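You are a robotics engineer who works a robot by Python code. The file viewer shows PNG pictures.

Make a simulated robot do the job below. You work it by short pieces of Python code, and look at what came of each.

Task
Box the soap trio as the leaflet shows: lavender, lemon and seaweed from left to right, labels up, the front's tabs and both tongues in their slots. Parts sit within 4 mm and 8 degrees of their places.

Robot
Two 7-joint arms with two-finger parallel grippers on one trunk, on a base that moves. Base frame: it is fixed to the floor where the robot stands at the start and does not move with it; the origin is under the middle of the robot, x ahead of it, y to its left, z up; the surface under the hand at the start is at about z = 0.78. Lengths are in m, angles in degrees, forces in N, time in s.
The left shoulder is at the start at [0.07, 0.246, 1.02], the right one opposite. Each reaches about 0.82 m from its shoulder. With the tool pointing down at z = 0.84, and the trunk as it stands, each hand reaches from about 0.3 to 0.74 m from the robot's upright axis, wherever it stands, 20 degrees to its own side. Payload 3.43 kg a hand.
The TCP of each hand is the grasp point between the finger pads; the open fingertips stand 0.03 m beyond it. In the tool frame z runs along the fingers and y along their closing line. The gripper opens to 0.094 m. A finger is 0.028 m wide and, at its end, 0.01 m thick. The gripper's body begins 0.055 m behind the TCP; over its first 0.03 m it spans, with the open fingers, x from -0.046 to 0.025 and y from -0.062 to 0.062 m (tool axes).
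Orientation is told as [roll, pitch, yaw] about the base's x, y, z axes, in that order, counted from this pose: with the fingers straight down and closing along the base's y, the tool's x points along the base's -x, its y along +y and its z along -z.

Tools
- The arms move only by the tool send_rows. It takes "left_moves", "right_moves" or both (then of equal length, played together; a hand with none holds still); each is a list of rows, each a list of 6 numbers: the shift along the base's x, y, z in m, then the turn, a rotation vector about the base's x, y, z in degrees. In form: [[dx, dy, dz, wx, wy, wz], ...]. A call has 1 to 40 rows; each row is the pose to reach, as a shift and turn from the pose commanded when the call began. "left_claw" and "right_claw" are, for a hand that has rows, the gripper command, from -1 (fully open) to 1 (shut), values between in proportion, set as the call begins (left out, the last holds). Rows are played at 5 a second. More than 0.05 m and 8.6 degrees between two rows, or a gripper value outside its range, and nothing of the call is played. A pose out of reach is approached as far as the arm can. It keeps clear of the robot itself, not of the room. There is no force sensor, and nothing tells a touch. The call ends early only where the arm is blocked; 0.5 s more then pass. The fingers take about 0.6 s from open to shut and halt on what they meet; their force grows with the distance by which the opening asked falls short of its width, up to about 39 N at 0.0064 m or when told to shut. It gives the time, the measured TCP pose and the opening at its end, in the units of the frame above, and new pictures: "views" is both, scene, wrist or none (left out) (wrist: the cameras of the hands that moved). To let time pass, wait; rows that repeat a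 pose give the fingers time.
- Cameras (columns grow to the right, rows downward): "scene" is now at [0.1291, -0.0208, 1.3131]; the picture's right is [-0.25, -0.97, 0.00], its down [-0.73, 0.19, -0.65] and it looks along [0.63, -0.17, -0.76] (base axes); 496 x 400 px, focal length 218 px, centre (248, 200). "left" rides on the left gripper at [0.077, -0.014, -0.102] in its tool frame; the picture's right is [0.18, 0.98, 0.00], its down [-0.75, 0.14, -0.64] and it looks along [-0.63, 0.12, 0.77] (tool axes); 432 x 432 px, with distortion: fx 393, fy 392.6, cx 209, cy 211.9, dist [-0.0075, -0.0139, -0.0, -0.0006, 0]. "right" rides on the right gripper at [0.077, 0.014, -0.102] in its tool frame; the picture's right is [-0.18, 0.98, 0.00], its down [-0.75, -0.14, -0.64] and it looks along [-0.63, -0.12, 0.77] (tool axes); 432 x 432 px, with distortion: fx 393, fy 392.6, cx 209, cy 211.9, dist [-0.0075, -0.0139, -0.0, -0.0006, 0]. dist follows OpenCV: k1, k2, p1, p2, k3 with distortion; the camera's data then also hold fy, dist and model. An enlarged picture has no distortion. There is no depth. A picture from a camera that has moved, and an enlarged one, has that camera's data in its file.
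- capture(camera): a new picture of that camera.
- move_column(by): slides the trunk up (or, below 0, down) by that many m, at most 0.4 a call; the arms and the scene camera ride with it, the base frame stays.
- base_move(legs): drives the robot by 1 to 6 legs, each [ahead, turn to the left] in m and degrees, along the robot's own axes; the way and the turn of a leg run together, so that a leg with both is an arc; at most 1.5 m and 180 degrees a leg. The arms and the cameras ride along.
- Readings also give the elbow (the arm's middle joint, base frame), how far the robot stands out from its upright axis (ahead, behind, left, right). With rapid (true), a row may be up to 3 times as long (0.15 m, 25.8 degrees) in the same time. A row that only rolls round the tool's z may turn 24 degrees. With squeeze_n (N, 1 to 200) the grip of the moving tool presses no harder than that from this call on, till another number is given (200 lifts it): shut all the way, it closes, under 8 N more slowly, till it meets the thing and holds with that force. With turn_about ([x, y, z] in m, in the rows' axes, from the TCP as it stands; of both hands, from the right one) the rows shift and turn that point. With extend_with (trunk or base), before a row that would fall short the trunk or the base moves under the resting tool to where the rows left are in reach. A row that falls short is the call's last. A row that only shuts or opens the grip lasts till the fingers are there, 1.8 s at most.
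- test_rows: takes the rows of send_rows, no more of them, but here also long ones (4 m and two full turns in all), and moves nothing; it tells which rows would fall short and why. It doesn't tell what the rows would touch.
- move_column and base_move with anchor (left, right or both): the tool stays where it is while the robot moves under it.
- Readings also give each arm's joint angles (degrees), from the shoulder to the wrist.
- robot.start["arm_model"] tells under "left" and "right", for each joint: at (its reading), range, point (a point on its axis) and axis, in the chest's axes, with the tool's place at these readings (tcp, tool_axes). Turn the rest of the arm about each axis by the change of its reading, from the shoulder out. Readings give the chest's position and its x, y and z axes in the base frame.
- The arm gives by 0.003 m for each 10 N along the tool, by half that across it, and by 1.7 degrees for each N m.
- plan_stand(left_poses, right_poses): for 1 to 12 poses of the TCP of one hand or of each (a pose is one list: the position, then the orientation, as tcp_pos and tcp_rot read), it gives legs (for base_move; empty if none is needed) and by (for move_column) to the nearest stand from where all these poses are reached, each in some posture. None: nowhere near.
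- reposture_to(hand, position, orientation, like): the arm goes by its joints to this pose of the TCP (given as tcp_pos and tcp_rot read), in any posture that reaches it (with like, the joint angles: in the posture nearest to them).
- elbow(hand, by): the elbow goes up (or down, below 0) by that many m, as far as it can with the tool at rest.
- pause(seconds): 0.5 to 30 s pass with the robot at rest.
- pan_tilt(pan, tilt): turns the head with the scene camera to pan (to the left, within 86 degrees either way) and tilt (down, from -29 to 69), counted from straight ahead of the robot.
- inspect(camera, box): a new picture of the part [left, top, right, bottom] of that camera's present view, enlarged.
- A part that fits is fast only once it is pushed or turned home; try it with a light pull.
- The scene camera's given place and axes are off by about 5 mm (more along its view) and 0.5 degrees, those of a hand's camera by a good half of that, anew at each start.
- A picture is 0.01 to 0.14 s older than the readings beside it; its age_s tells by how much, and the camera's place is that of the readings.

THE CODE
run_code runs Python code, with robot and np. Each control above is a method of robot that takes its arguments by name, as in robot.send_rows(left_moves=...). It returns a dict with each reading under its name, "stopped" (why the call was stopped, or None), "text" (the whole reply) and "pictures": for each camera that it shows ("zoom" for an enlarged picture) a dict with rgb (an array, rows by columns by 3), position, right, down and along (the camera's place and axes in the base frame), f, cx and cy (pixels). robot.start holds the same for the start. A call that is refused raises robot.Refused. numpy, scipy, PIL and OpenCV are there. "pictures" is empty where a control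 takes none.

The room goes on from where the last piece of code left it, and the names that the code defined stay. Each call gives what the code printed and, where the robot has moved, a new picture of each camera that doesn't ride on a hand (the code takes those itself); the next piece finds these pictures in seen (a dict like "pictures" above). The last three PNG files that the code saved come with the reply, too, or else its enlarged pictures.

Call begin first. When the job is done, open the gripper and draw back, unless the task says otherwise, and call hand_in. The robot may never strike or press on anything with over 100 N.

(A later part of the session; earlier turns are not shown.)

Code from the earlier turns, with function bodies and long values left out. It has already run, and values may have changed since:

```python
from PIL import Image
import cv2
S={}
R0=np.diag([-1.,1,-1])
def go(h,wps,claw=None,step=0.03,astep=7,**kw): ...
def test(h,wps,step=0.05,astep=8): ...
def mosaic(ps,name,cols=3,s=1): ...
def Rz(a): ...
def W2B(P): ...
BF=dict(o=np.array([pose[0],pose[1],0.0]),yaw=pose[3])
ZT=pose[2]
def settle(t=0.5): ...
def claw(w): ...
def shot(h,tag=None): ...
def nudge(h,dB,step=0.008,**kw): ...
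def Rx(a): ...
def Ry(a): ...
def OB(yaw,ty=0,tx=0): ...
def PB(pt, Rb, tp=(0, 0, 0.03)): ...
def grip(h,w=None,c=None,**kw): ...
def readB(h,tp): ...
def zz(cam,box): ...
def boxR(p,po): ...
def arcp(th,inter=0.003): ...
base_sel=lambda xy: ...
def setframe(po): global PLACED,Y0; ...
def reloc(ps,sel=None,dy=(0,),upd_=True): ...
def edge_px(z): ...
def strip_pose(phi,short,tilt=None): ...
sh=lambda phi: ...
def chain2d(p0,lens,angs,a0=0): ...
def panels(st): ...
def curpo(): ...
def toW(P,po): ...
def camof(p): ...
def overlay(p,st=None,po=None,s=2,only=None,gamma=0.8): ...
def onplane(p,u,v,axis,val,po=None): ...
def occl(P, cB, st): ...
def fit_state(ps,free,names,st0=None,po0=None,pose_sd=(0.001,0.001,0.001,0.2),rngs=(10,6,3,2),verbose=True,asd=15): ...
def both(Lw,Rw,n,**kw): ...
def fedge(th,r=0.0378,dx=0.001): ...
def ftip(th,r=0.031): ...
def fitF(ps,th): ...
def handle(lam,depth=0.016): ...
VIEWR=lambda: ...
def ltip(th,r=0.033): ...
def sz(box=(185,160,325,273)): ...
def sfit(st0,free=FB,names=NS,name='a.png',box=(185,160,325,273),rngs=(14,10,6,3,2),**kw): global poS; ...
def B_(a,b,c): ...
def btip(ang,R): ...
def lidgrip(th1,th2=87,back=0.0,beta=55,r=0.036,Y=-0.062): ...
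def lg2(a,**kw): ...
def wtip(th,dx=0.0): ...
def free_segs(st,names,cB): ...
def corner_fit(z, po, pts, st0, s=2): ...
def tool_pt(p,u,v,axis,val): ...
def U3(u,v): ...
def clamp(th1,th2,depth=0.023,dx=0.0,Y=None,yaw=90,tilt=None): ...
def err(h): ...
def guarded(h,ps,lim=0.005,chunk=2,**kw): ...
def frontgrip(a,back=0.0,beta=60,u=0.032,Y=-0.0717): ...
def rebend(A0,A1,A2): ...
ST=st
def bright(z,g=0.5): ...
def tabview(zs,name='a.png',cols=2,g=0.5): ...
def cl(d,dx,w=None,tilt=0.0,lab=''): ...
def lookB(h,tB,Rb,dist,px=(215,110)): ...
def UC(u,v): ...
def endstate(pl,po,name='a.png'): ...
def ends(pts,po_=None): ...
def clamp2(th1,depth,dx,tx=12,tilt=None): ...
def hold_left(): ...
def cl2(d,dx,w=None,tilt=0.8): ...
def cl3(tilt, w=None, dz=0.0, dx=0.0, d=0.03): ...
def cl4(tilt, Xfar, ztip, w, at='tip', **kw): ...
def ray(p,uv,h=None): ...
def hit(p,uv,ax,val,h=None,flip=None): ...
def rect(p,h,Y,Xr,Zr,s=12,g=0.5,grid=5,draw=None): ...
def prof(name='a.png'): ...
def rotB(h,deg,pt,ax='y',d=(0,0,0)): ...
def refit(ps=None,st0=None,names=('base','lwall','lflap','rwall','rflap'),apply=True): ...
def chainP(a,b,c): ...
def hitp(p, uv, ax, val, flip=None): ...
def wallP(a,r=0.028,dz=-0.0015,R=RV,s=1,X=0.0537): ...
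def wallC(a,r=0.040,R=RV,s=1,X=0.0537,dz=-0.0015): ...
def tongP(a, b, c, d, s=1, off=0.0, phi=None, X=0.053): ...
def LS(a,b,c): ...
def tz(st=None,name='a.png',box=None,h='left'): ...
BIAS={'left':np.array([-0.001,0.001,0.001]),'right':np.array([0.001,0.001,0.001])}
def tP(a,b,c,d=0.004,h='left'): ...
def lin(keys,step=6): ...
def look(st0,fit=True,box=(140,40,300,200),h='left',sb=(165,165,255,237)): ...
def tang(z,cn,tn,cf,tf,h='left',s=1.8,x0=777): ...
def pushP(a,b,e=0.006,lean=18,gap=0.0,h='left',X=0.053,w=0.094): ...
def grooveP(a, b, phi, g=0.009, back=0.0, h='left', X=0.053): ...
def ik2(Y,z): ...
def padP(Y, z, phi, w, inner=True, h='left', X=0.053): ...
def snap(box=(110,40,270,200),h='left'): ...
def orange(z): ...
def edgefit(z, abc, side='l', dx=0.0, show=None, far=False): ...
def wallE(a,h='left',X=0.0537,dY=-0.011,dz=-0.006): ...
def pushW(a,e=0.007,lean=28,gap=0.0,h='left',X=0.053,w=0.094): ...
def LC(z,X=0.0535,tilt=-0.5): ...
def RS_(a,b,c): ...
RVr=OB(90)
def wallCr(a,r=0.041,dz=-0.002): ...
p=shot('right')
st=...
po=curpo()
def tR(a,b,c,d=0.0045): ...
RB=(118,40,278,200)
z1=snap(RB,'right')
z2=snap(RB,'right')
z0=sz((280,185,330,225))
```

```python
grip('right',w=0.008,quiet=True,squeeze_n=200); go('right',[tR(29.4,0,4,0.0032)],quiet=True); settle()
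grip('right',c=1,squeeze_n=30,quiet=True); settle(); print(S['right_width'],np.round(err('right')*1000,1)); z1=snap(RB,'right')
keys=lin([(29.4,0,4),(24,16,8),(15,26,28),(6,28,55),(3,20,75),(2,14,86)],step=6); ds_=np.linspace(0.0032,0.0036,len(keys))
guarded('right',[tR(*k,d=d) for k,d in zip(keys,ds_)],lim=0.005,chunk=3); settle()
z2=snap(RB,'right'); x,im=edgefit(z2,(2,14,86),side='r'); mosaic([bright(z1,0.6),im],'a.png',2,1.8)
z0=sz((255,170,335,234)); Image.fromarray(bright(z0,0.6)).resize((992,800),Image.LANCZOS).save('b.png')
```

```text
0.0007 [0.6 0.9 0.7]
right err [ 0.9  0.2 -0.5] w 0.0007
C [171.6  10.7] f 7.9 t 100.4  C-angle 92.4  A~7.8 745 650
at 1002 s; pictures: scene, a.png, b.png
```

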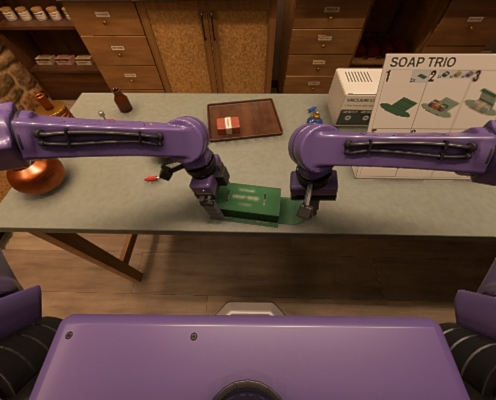

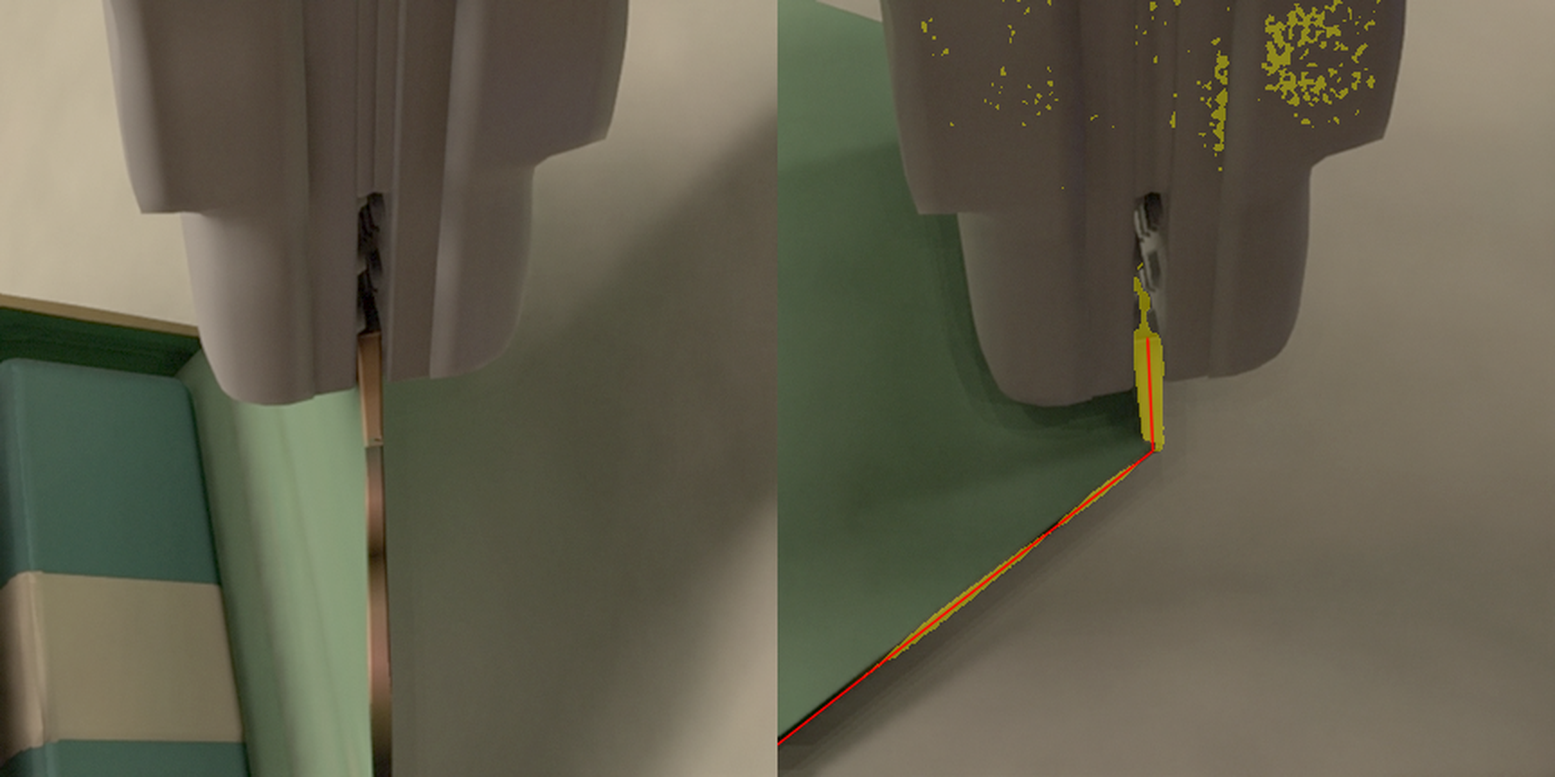

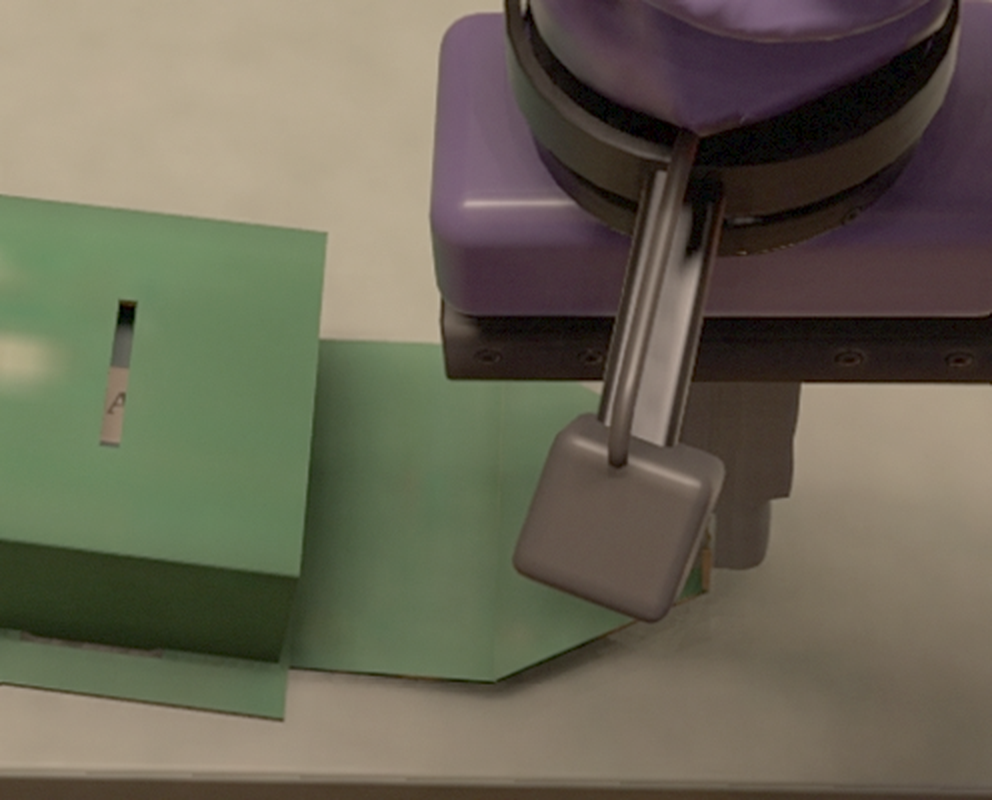

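```python
BIAS['right']=np.array([0.001,0.0006,0.001])
guarded('right',[tR(*k,d=0.0054) for k in lin([(2,11,89),(0,6,106),(0,2,116),(0,0,122.5)],step=5)],lim=0.006,chunk=2); settle(); print(np.round(err('right')*1000,1),S['right_tcp_rot'])
z2=snap(RB,'right'); x,im=edgefit(z2,(0,1,121),side='r'); mosaic([bright(z2,0.6),im],'a.png',2,1.8)
z0=sz((235,155,335,236)); Image.fromarray(bright(z0,0.6)).resize((992,800),Image.LANCZOS).save('b.png')
```

```text
right err [ 1.7 -0.1  0.9] w 0.0007
[ 1.7 -0.1  0.9] [-32.2, 0.0, -16.8]
C [171.5   2.9] f 3.0 t 120.3  C-angle 117.3  A~2.1 40 670
at 1006 s; pictures: scene, a.png, b.png
```

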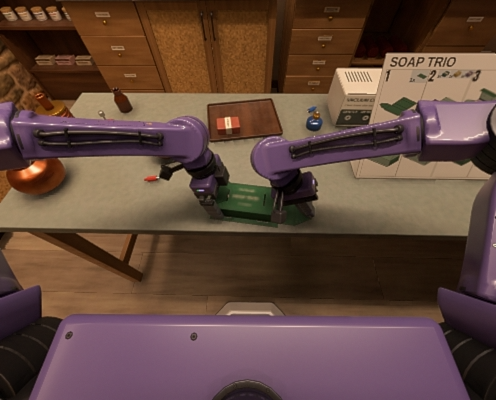

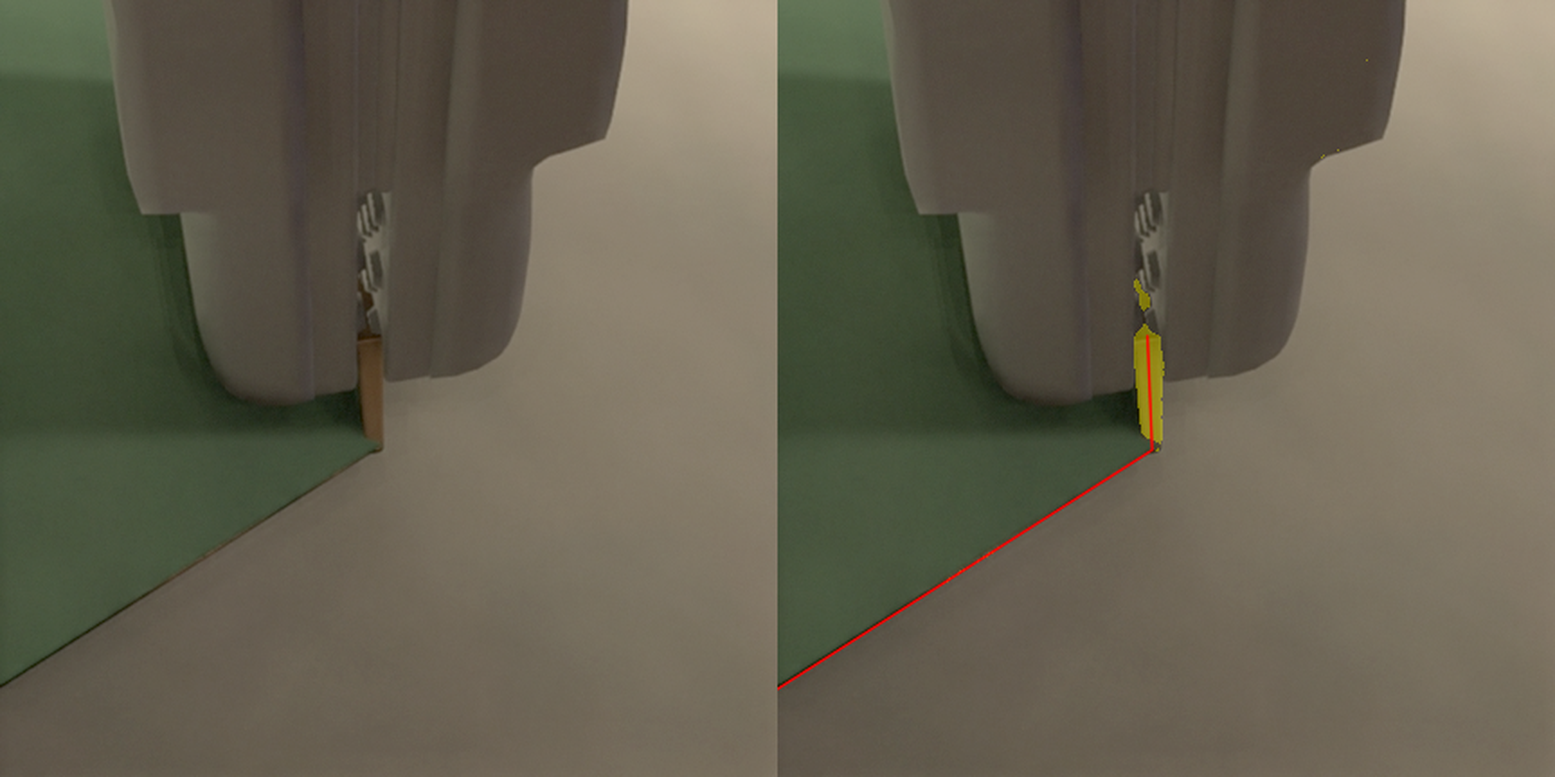

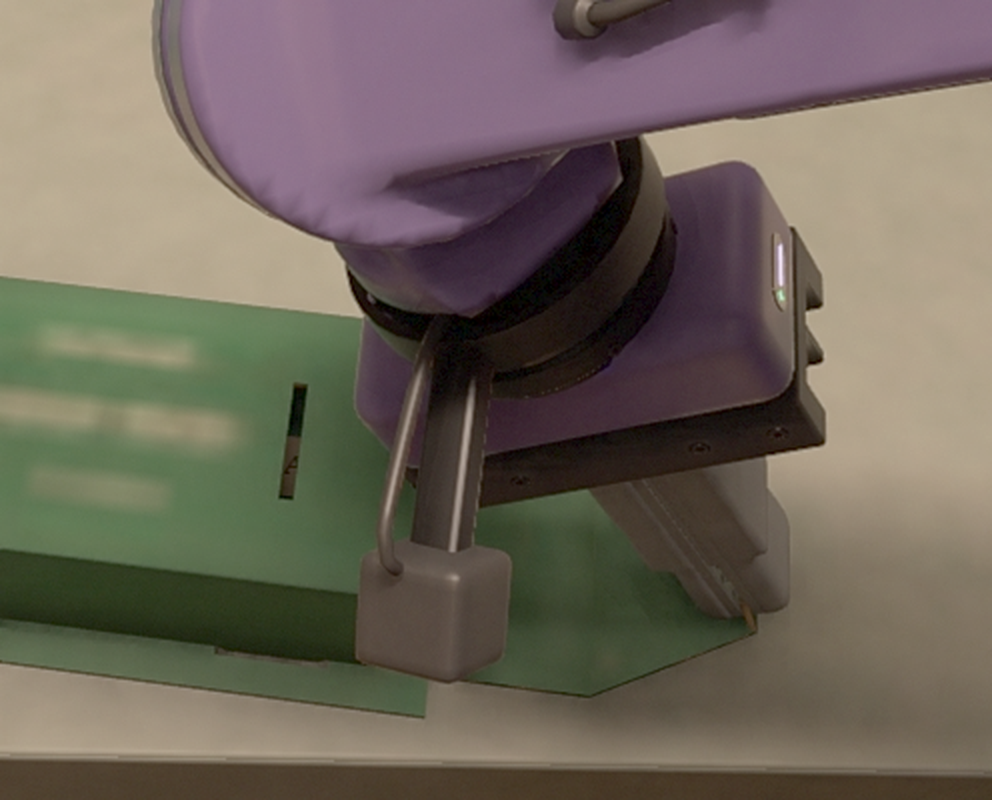

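```python
go('right',[tR(0,0,124.5,d=0.005)],quiet=True); settle(); print(np.round(err('right')*1000,1),S['right_tcp_rot']); x,im0=edgefit(snap(RB,'right'),(0,1,122),side='r')
settle(12)
guarded('right',[tR(*k,d=0.0054) for k in lin([(0,0,124),(1,15,108),(1,35,89)],step=5)],lim=0.006,chunk=4); settle(1.0)
grip('right',w=0.014,quiet=True,squeeze_n=200); 
go('right',[tR(1,34,89,d=0.03)],quiet=True,step=0.012)
go('right',[PB((0.053,-0.15,0.06),OB(0,tx=10))],quiet=True,claw=-1); settle()
p=shot('right'); st,po=fit_state([p],[('r',0),('r',1)],['rwall','rflap','base'],st0=RS_(5,21,94),pose_sd=(0.002,0.002,0.0005,0.5),asd=8)
x,im=edgefit(snap((70,10,230,170),'right'),st['r'],side='r')
mosaic([overlay(p,st,po,gamma=0.6),cv2.resize(im,None,fx=2,fy=2)],'a.png',2,0.9)
```

```text
[ 2.  -0.5  2.7] [-34.2, -0.1, -16.8]
C [170.5   3.6] f 3.1 t 122.0  C-angle 118.9  A~3.0 26 678
right err [ 0.9 -0.1  0.1] w 0.0007
fit {'b': [90, 90, 90], 'l': [89, 90, 95], 'r': [4.5, 12.5, 94.0]} inl 27 / 27 shift [-1.2  0.8  0.2] dyaw 0.25
C [169.   14.2] f 17.3 t 115.2  C-angle 97.9  A~3.7 632 343
at 1026 s; pictures: scene, a.png
```

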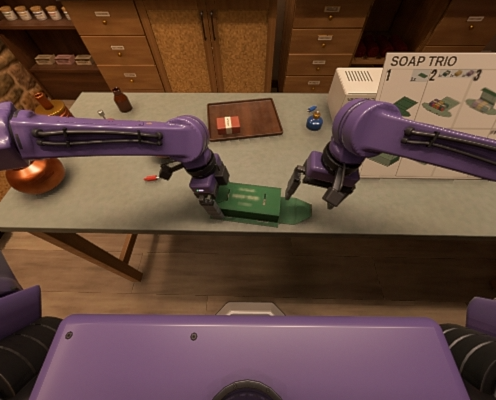

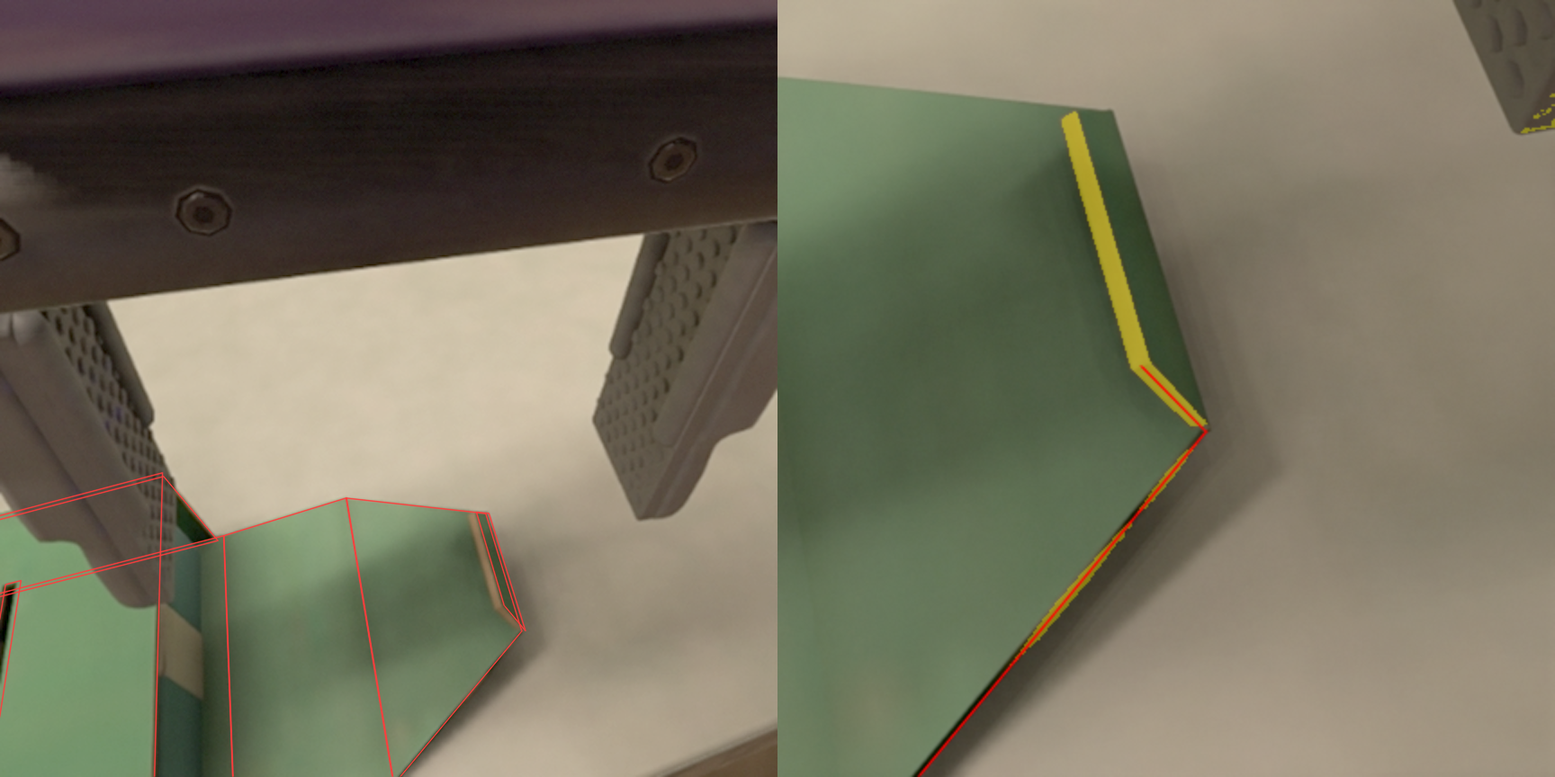

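```python
ims=[]
for Rb,px in ((Ry(-22)@Rx(10)@R0,(205,110)),(Rx(-12)@R0,(205,110))):
    V=lookB('right',(0.045,-0.165,0.018),Rb,0.19,px=px); print(W2B(V[0])-[0,0,ZT]); r=test('right',[V])
    if 'every row' in r['text']:
        go('right',[V],quiet=True); settle(); x,im=edgefit(snap((135,30,285,180),'right'),(4.5,12.5,97),side='r',dx=-0.0005); ims.append(im)
mosaic(ims,'a.png',len(ims),1.8)
```

```text
[ 0.0166 -0.1746  0.0814]
right hand would fall short: row 3 (row 3: joint 4 at its end (1 is at the shoulder); short by 0.013 m and 6.0 degrees; the last pose is in reach with the trunk moved by -0.1 m; with extend_with the robot looks for a place from which the rows are in reach)
[ 0.0424 -0.1479  0.0859]
every row is in reach
C [169.   17.8] f 17.8 t 116.0  C-angle 98.2  A~8.3 546 418
at 1028 s; pictures: scene, a.png
```

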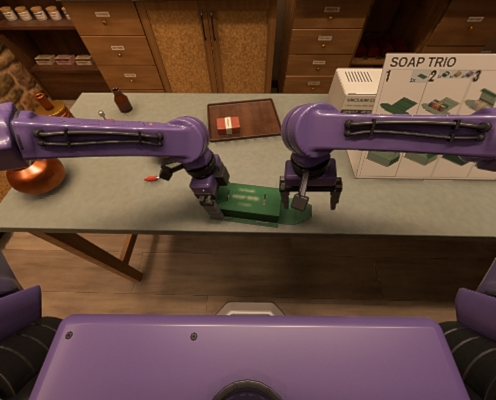

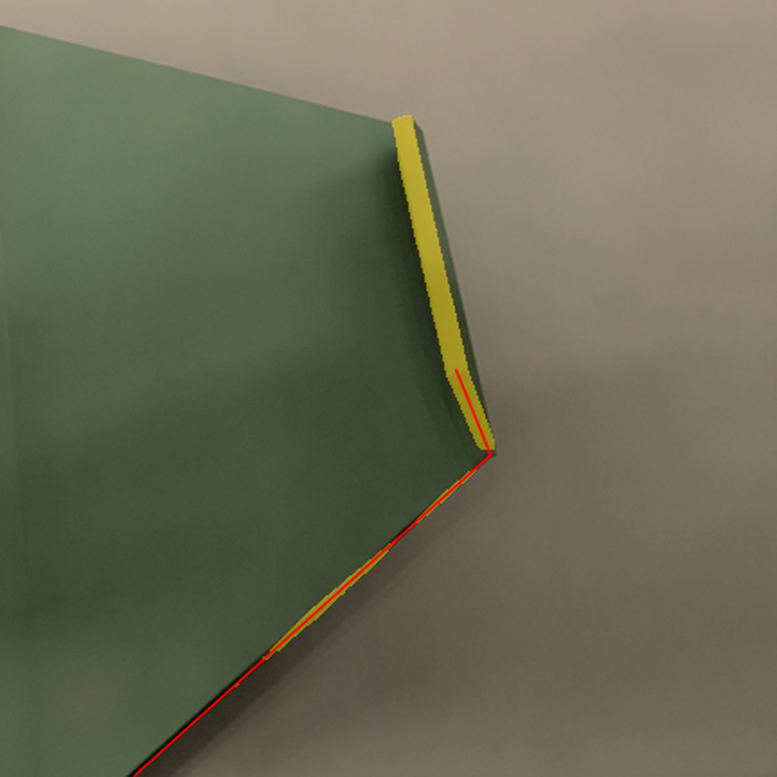

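```python
BIAS['right']=np.array([0.0012,0.0006,0.001])
go('right',[tR(4.5,13,98,d=0.035)],quiet=True,claw=claw(0.014)); settle()
go('right',[tR(4.5,13,98,d=0.014)],quiet=True,step=0.012); go('right',[tR(4.5,13,98,d=0.0045)],quiet=True,step=0.005); settle(); z1=snap(RB,'right')
grip('right',c=1,squeeze_n=30,quiet=True); settle(); print(S['right_width'])
guarded('right',[tR(*k,d=0.0047) for k in lin([(4.5,13,98),(3,28,91),(2,40,84)],step=5)],lim=0.006,chunk=3); settle()
x,im=edgefit(snap(RB,'right'),(2,40,84),side='r'); mosaic([bright(z1,0.6),im],'a.png',2,1.8)
```

```text
0.0007
right err [ 1.   1.1 -0. ] w 0.0007
C [160.7  29.3] f 41.4 t 124.5  C-angle 83.0  A~3.6 860 646
at 1036 s; pictures: scene, a.png
```

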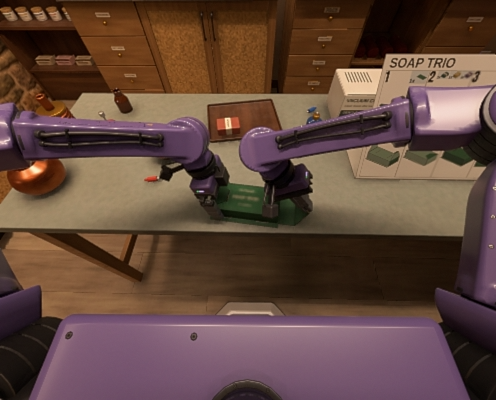

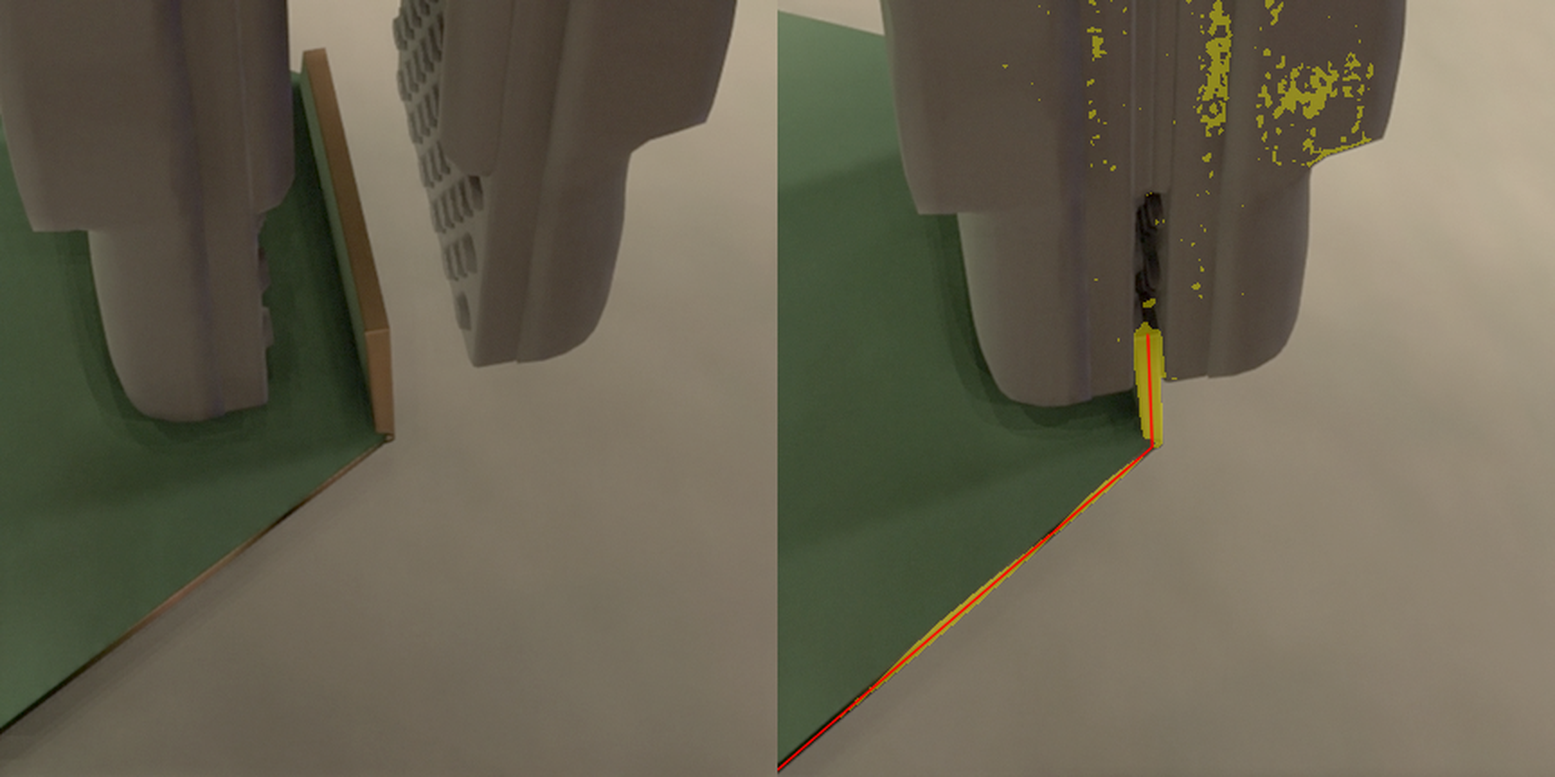

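```python
settle(2); grip('right',w=0.014,quiet=True,squeeze_n=200); 
go('right',[tR(2,38,84,d=0.03)],quiet=True,step=0.012)
go('right',[PB((0.053,-0.15,0.06),OB(0,tx=10))],quiet=True,claw=-1); settle()
p=shot('right'); st,po=fit_state([p],[('r',0),('r',1)],['rwall','rflap','base'],st0=RS_(5,19,94),pose_sd=(0.002,0.002,0.0005,0.5),asd=8)
x,im=edgefit(snap((70,10,230,170),'right'),st['r'],side='r')
mosaic([overlay(p,st,po,gamma=0.6),cv2.resize(im,None,fx=2,fy=2)],'a.png',2,0.9)
```

```text
fit {'b': [90, 90, 90], 'l': [89, 90, 95], 'r': [5.4, 20.7, 94.0]} inl 26 / 26 shift [0.3 0.1 0. ] dyaw 0.05
C [167.8  24. ] f 26.1 t 120.0  C-angle 94.0  A~9.0 800 369
at 1042 s; pictures: scene, a.png
```

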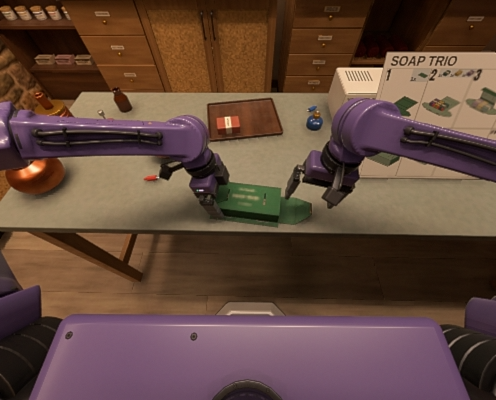

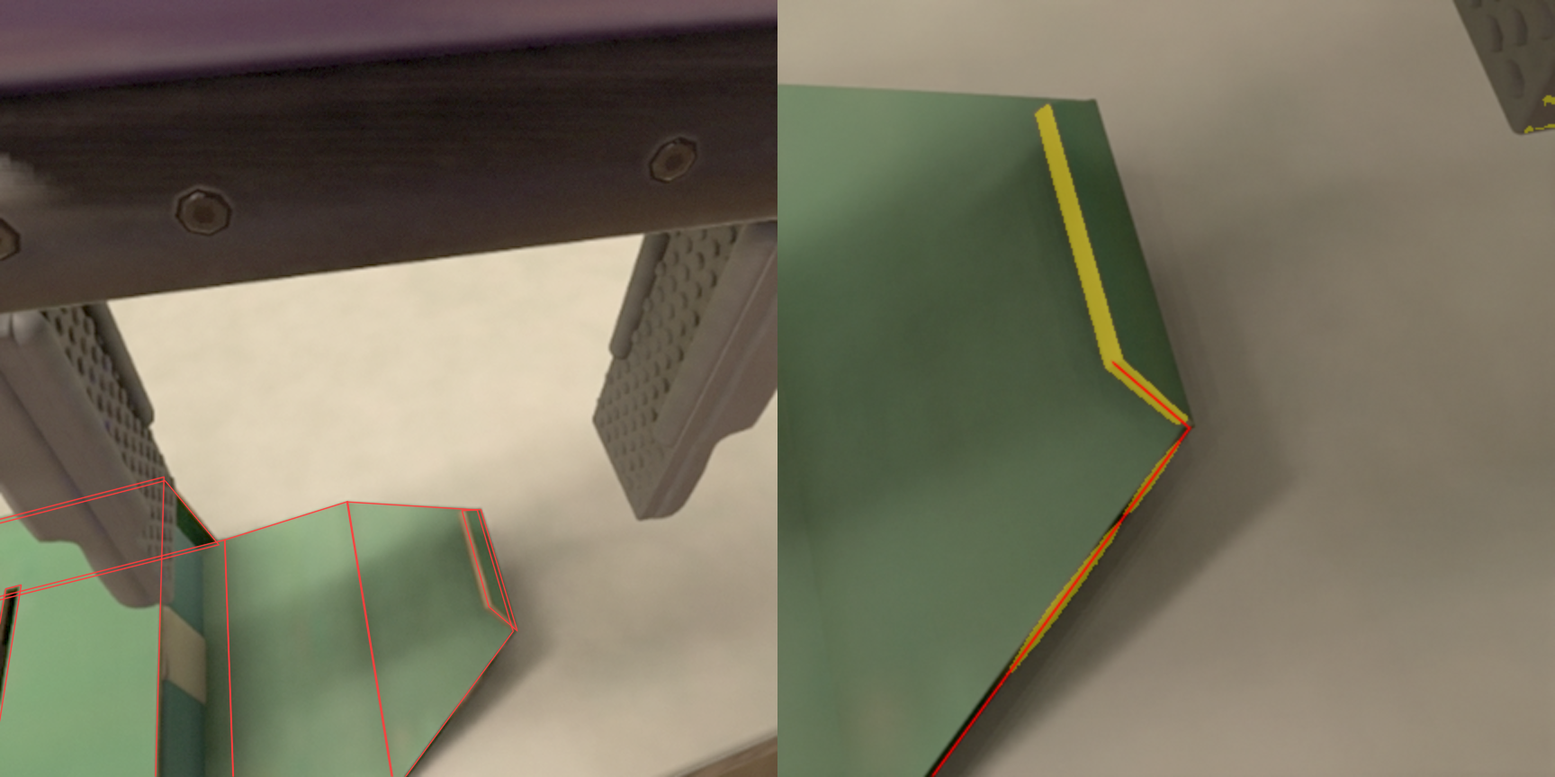

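```python
BIAS['right']=np.array([0.001,0.0008,0.001]); print(S['right_width'])
pR=lambda a,b,e,gap=0: pushP(a,b,e=e,gap=gap,lean=21,h='right')
P=pR(5.4,20.7,0.006,0.008)
go('right',[(P[0]+[0,0,0.03],P[1])],quiet=True,claw=-1); go('right',[P],quiet=True,step=0.012)
guarded('right',[pR(5.4,20.7,0.006,0.003)]+[pR(a,b,e/1000) for a,b,e in lin([(5.4,20.7,6),(22,38,9),(40,42,11),(54,44,12)],step=5)],lim=0.005,chunk=4); settle(4)
z0=sz((245,160,335,232))
nudge('right',(0,-0.045,0.0),step=0.012,quiet=True); nudge('right',(0,-0.01,0.03),step=0.02,quiet=True); settle()
p2=shot('right')
st,po=fit_state([p2],[('r',0),('r',1)],['rwall','rflap','base'],st0=RS_(28,30,94),pose_sd=(0.001,0.001,0.0005,0.2),asd=8)
x,im=edgefit(snap((40,0,200,160),'right'),st['r'],side='r')
mosaic([overlay(p2,st,po,gamma=0.6),cv2.resize(im,None,fx=2,fy=2)],'a.png',2,0.9)
Image.fromarray(bright(z0,0.6)).save('b.png')
```

```text
0.0939
right err [0.3 1.4 0.6] w 0.0939
fit {'b': [90, 90, 90], 'l': [89, 90, 95], 'r': [39.5, 26.3, 94.0]} inl 24 / 25 shift [-0.5 -0.7 -0.1] dyaw -0.02
C [142.   62.9] f 61.3 t 153.3  C-angle 92.0  A~39.5 1455 242
at 1058 s; pictures: scene, a.png, b.png
```

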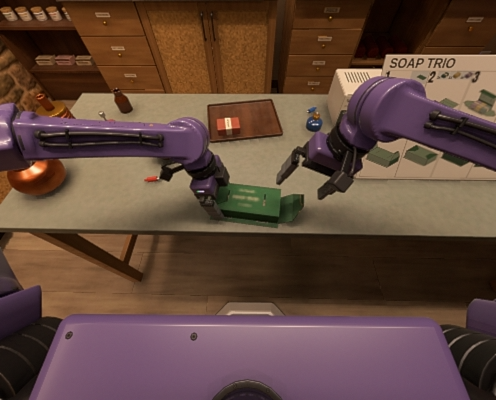

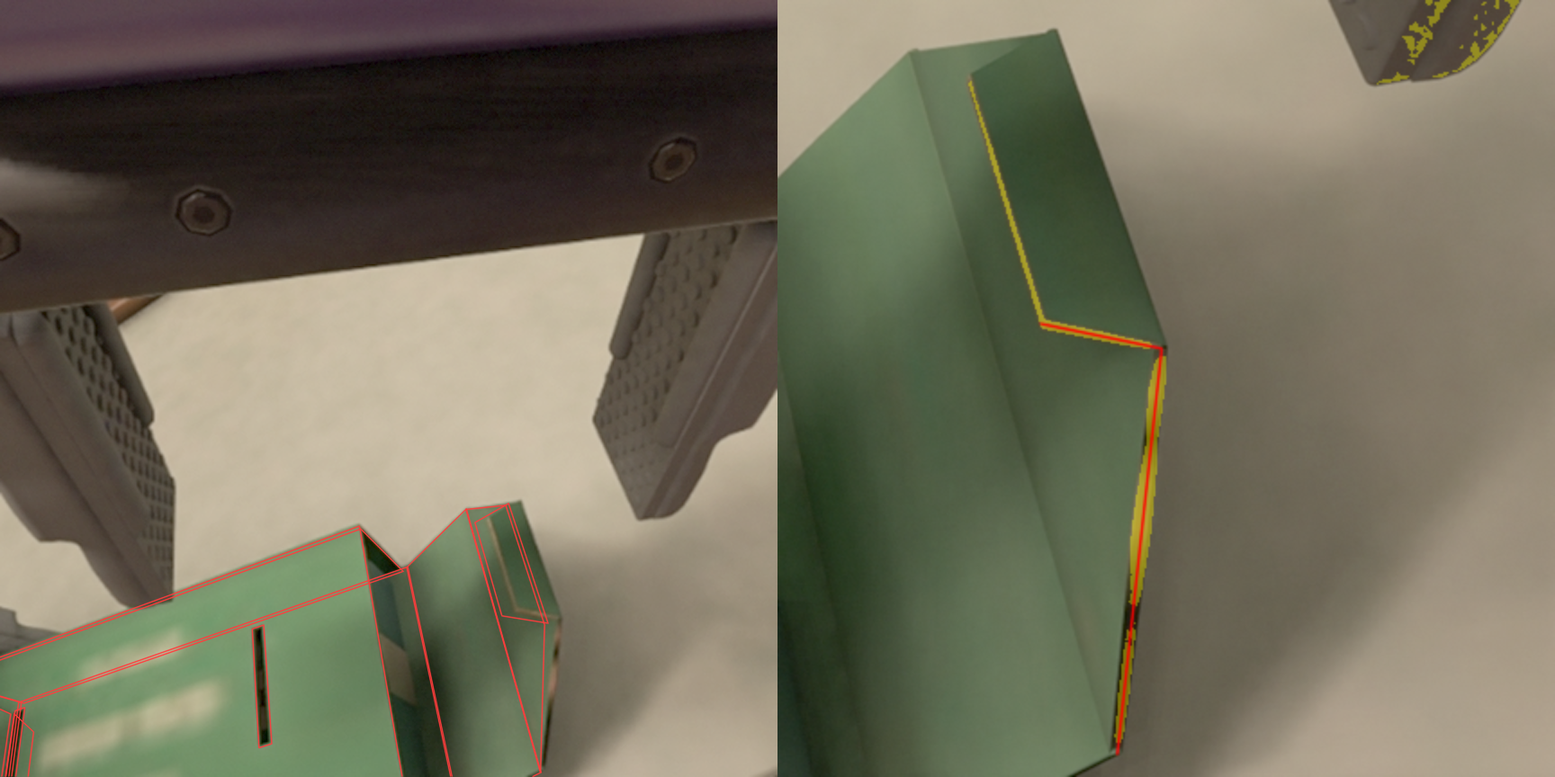

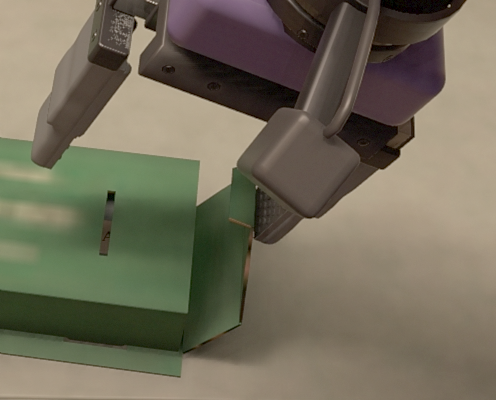

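```python
a0,b0=39.5,21.8; G=0.0015
gR=lambda a,b,ph,back=0.0: grooveP(a,b,ph,G,back=back,h='right')
go('right',[gR(a0,b0,42,0.04)],quiet=True,claw=claw(0.002)); settle()
go('right',[gR(a0,b0,42,0.012)],quiet=True,step=0.015); go('right',[gR(a0,b0,42,0.004)],quiet=True,step=0.006); settle(); print(S['right_width'],np.round(err('right')*1000,1))
z=snap(RB,'right'); mosaic([bright(z,0.6)],'a.png',1,1.8)
```

```text
0.003 [0.7 2.8 0.4]
at 1062 s; pictures: scene, a.png
```

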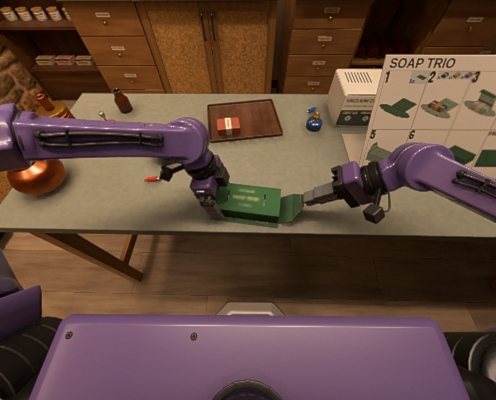

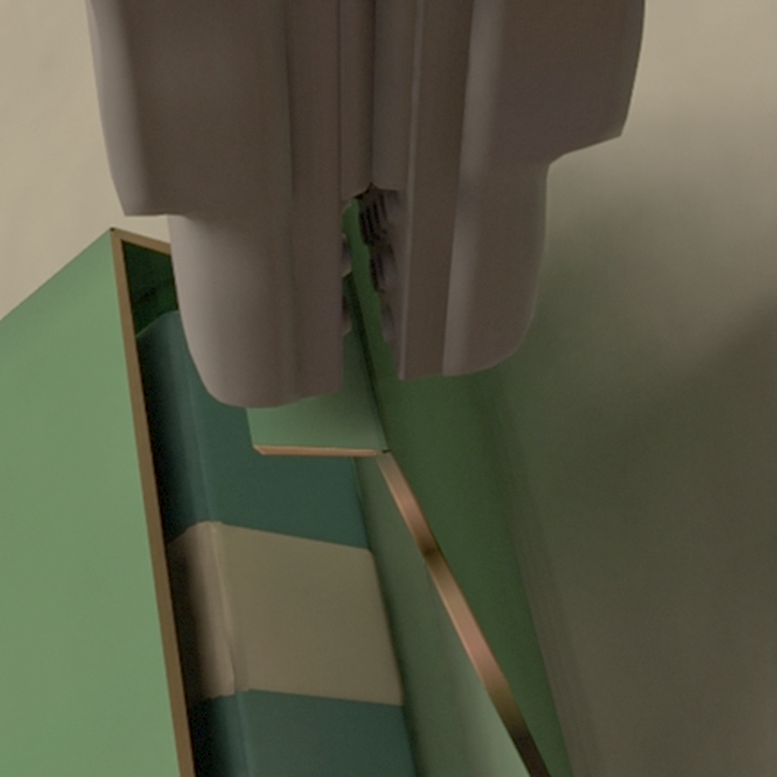

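```python
grip('right',w=0.0,quiet=True); settle(); print(S['right_width'])
guarded('right',[gR(a0,b0,43)]+[gR(*k) for k in lin([(a0,b0,43),(36,36,46),(30,48,49),(21,65,52),(11,85,55)],step=4)],lim=0.005,chunk=4); settle()
z=snap(RB,'right'); x,im=edgefit(z,(11,85,94),side='r'); mosaic([im,bright(z,0.6)],'a.png',2,1.8)
z0=sz((255,170,325,226)); Image.fromarray(bright(z0,0.6)).resize((992,800),Image.LANCZOS).save('b.png')
```

```text
0.0003
right err [2.1 0.3 1.8] w 0.0003
C [126.7  47.5] f 93.7 t 190.1  C-angle 96.4  A~9.5 1975 38
at 1070 s; pictures: scene, a.png, b.png
```

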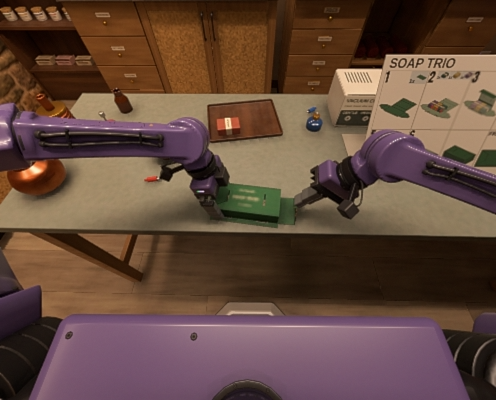

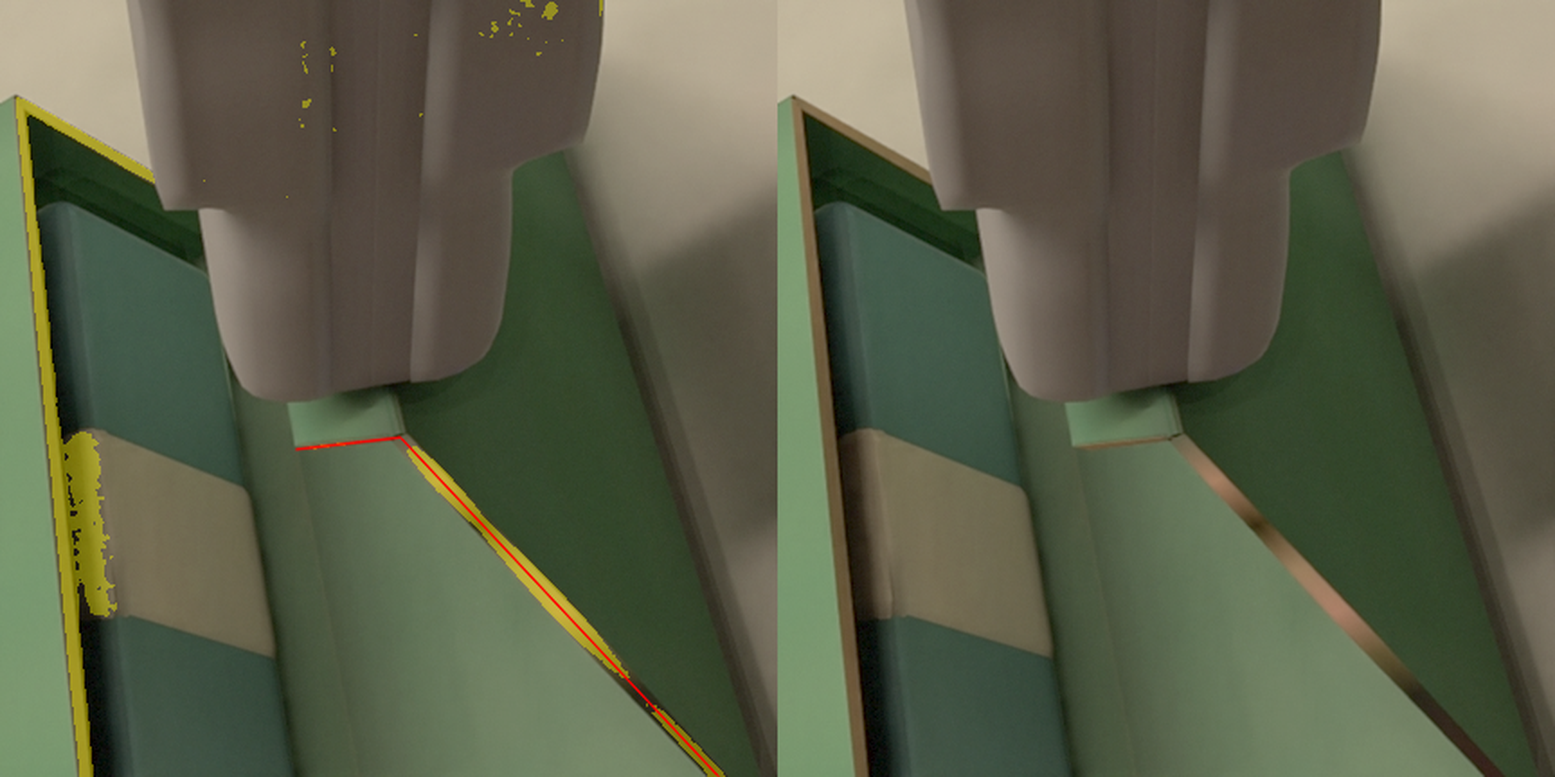

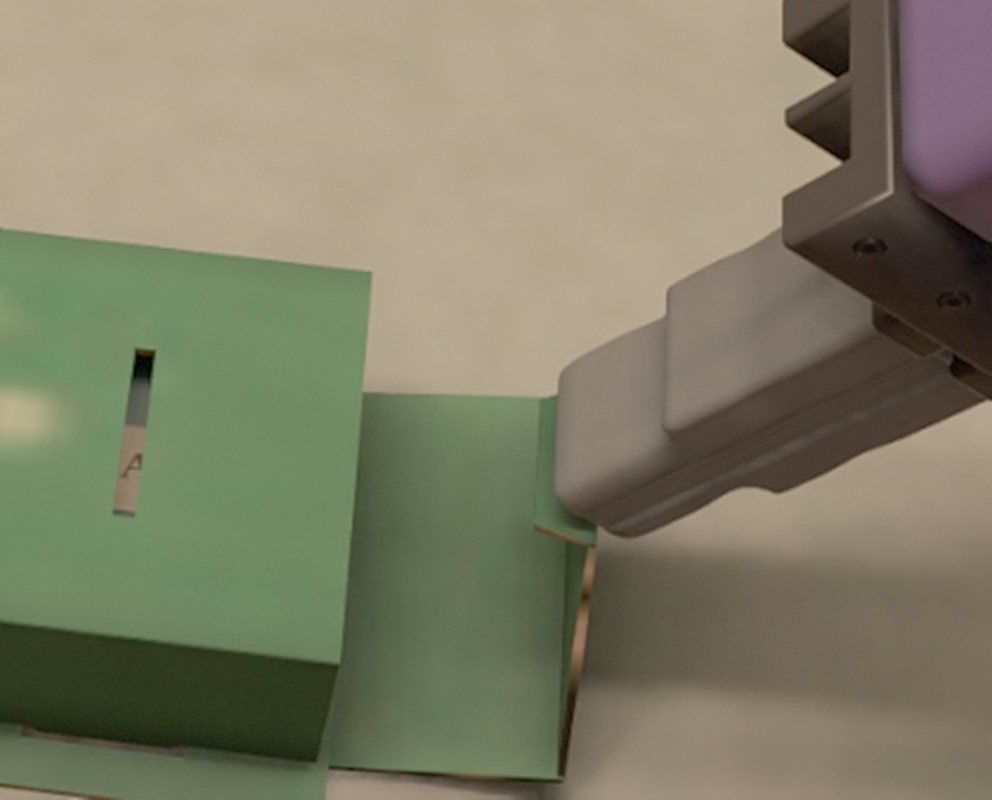

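```python
guarded('right',[gR(*k) for k in lin([(11,85,55),(7.5,110,62),(5,130,69)],step=4)],lim=0.005,chunk=3); settle()
z=snap(RB,'right'); x,im=edgefit(z,(4,129,94),side='r'); mosaic([im,bright(z,0.6)],'a.png',2,1.8)
z0=sz((255,170,325,226)); Image.fromarray(bright(z0,0.6)).resize((992,800),Image.LANCZOS).save('b.png')
```

```text
right err [1.5 1.2 0.9] w 0.0003
C [102.5  30.4] f 131.7 t 221.8  C-angle 90.1  A~0.2 1374 9
at 1075 s; pictures: scene, a.png, b.png
```

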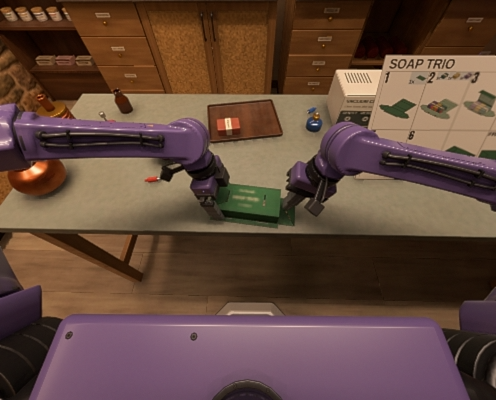

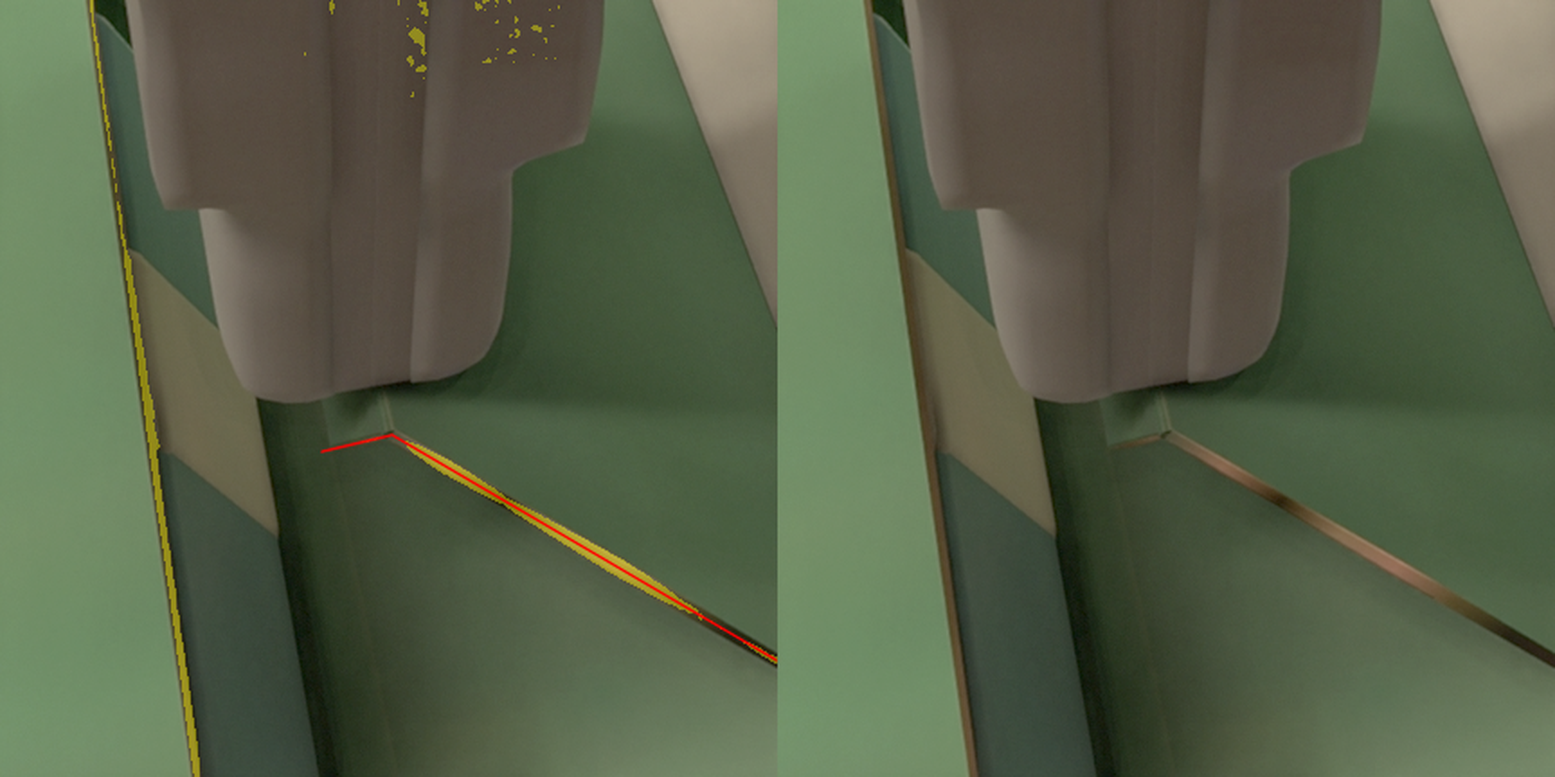

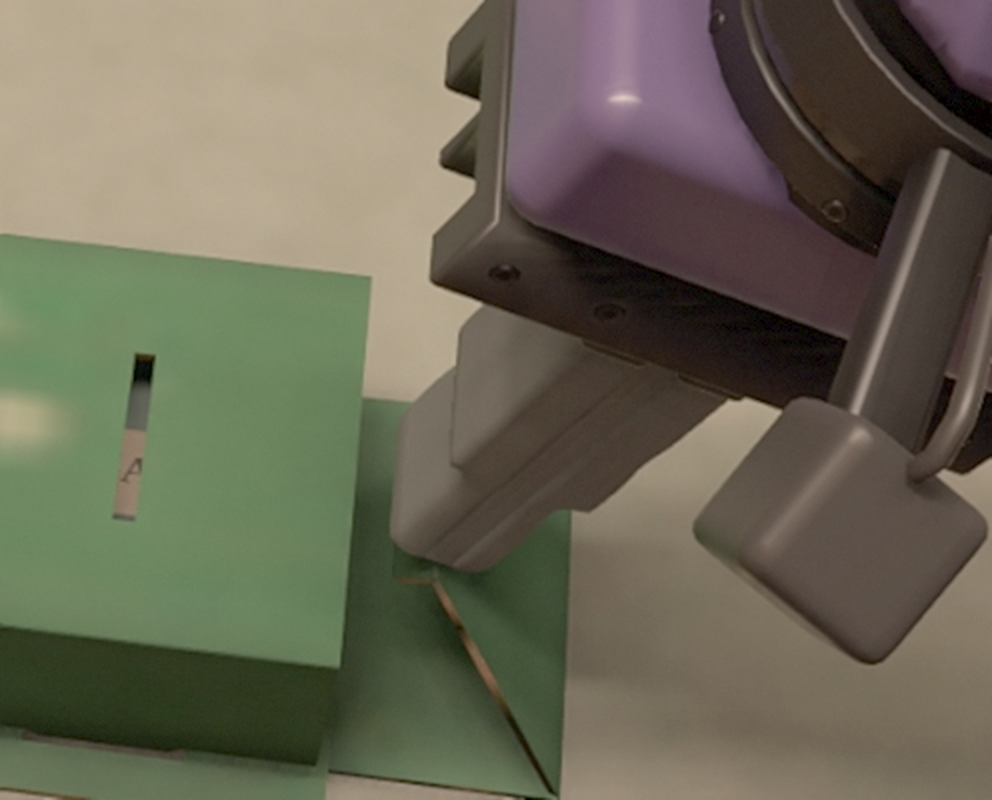

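```python
settle(10)
go('right',[gR(*k) for k in lin([(5,130,69),(11,98,60)],step=6)]+[gR(11,95,58,0.012),gR(11,95,60,0.035)],quiet=True)
go('right',[PB((0.053,-0.135,0.085),OB(45,tx=10)),PB((0.052,-0.135,0.075),RVr)],quiet=True,claw=claw(0.092)); settle(); p1=shot('right')
go('right',[PB((0.052,-0.121,0.03),RVr)],quiet=True,step=0.015); settle(); p2=shot('right')
st,po=fit_state([p1,p2],[('r',0),('r',1)],['base','rwall','rflap'],st0=RS_(9,101,94),pose_sd=(0.002,0.002,0.0003,0.4),asd=5)
mosaic([overlay(p1,st,po,gamma=0.6),overlay(p2,st,po,gamma=0.6)],'a.png',2,0.9)
```

```text
fit {'b': [90, 90, 90], 'l': [89, 90, 95], 'r': [6.1, 101.2, 94.0]} inl 78 / 108 shift [ 0.6  1.1 -0. ] dyaw -0.06
at 1093 s; pictures: scene, a.png
```

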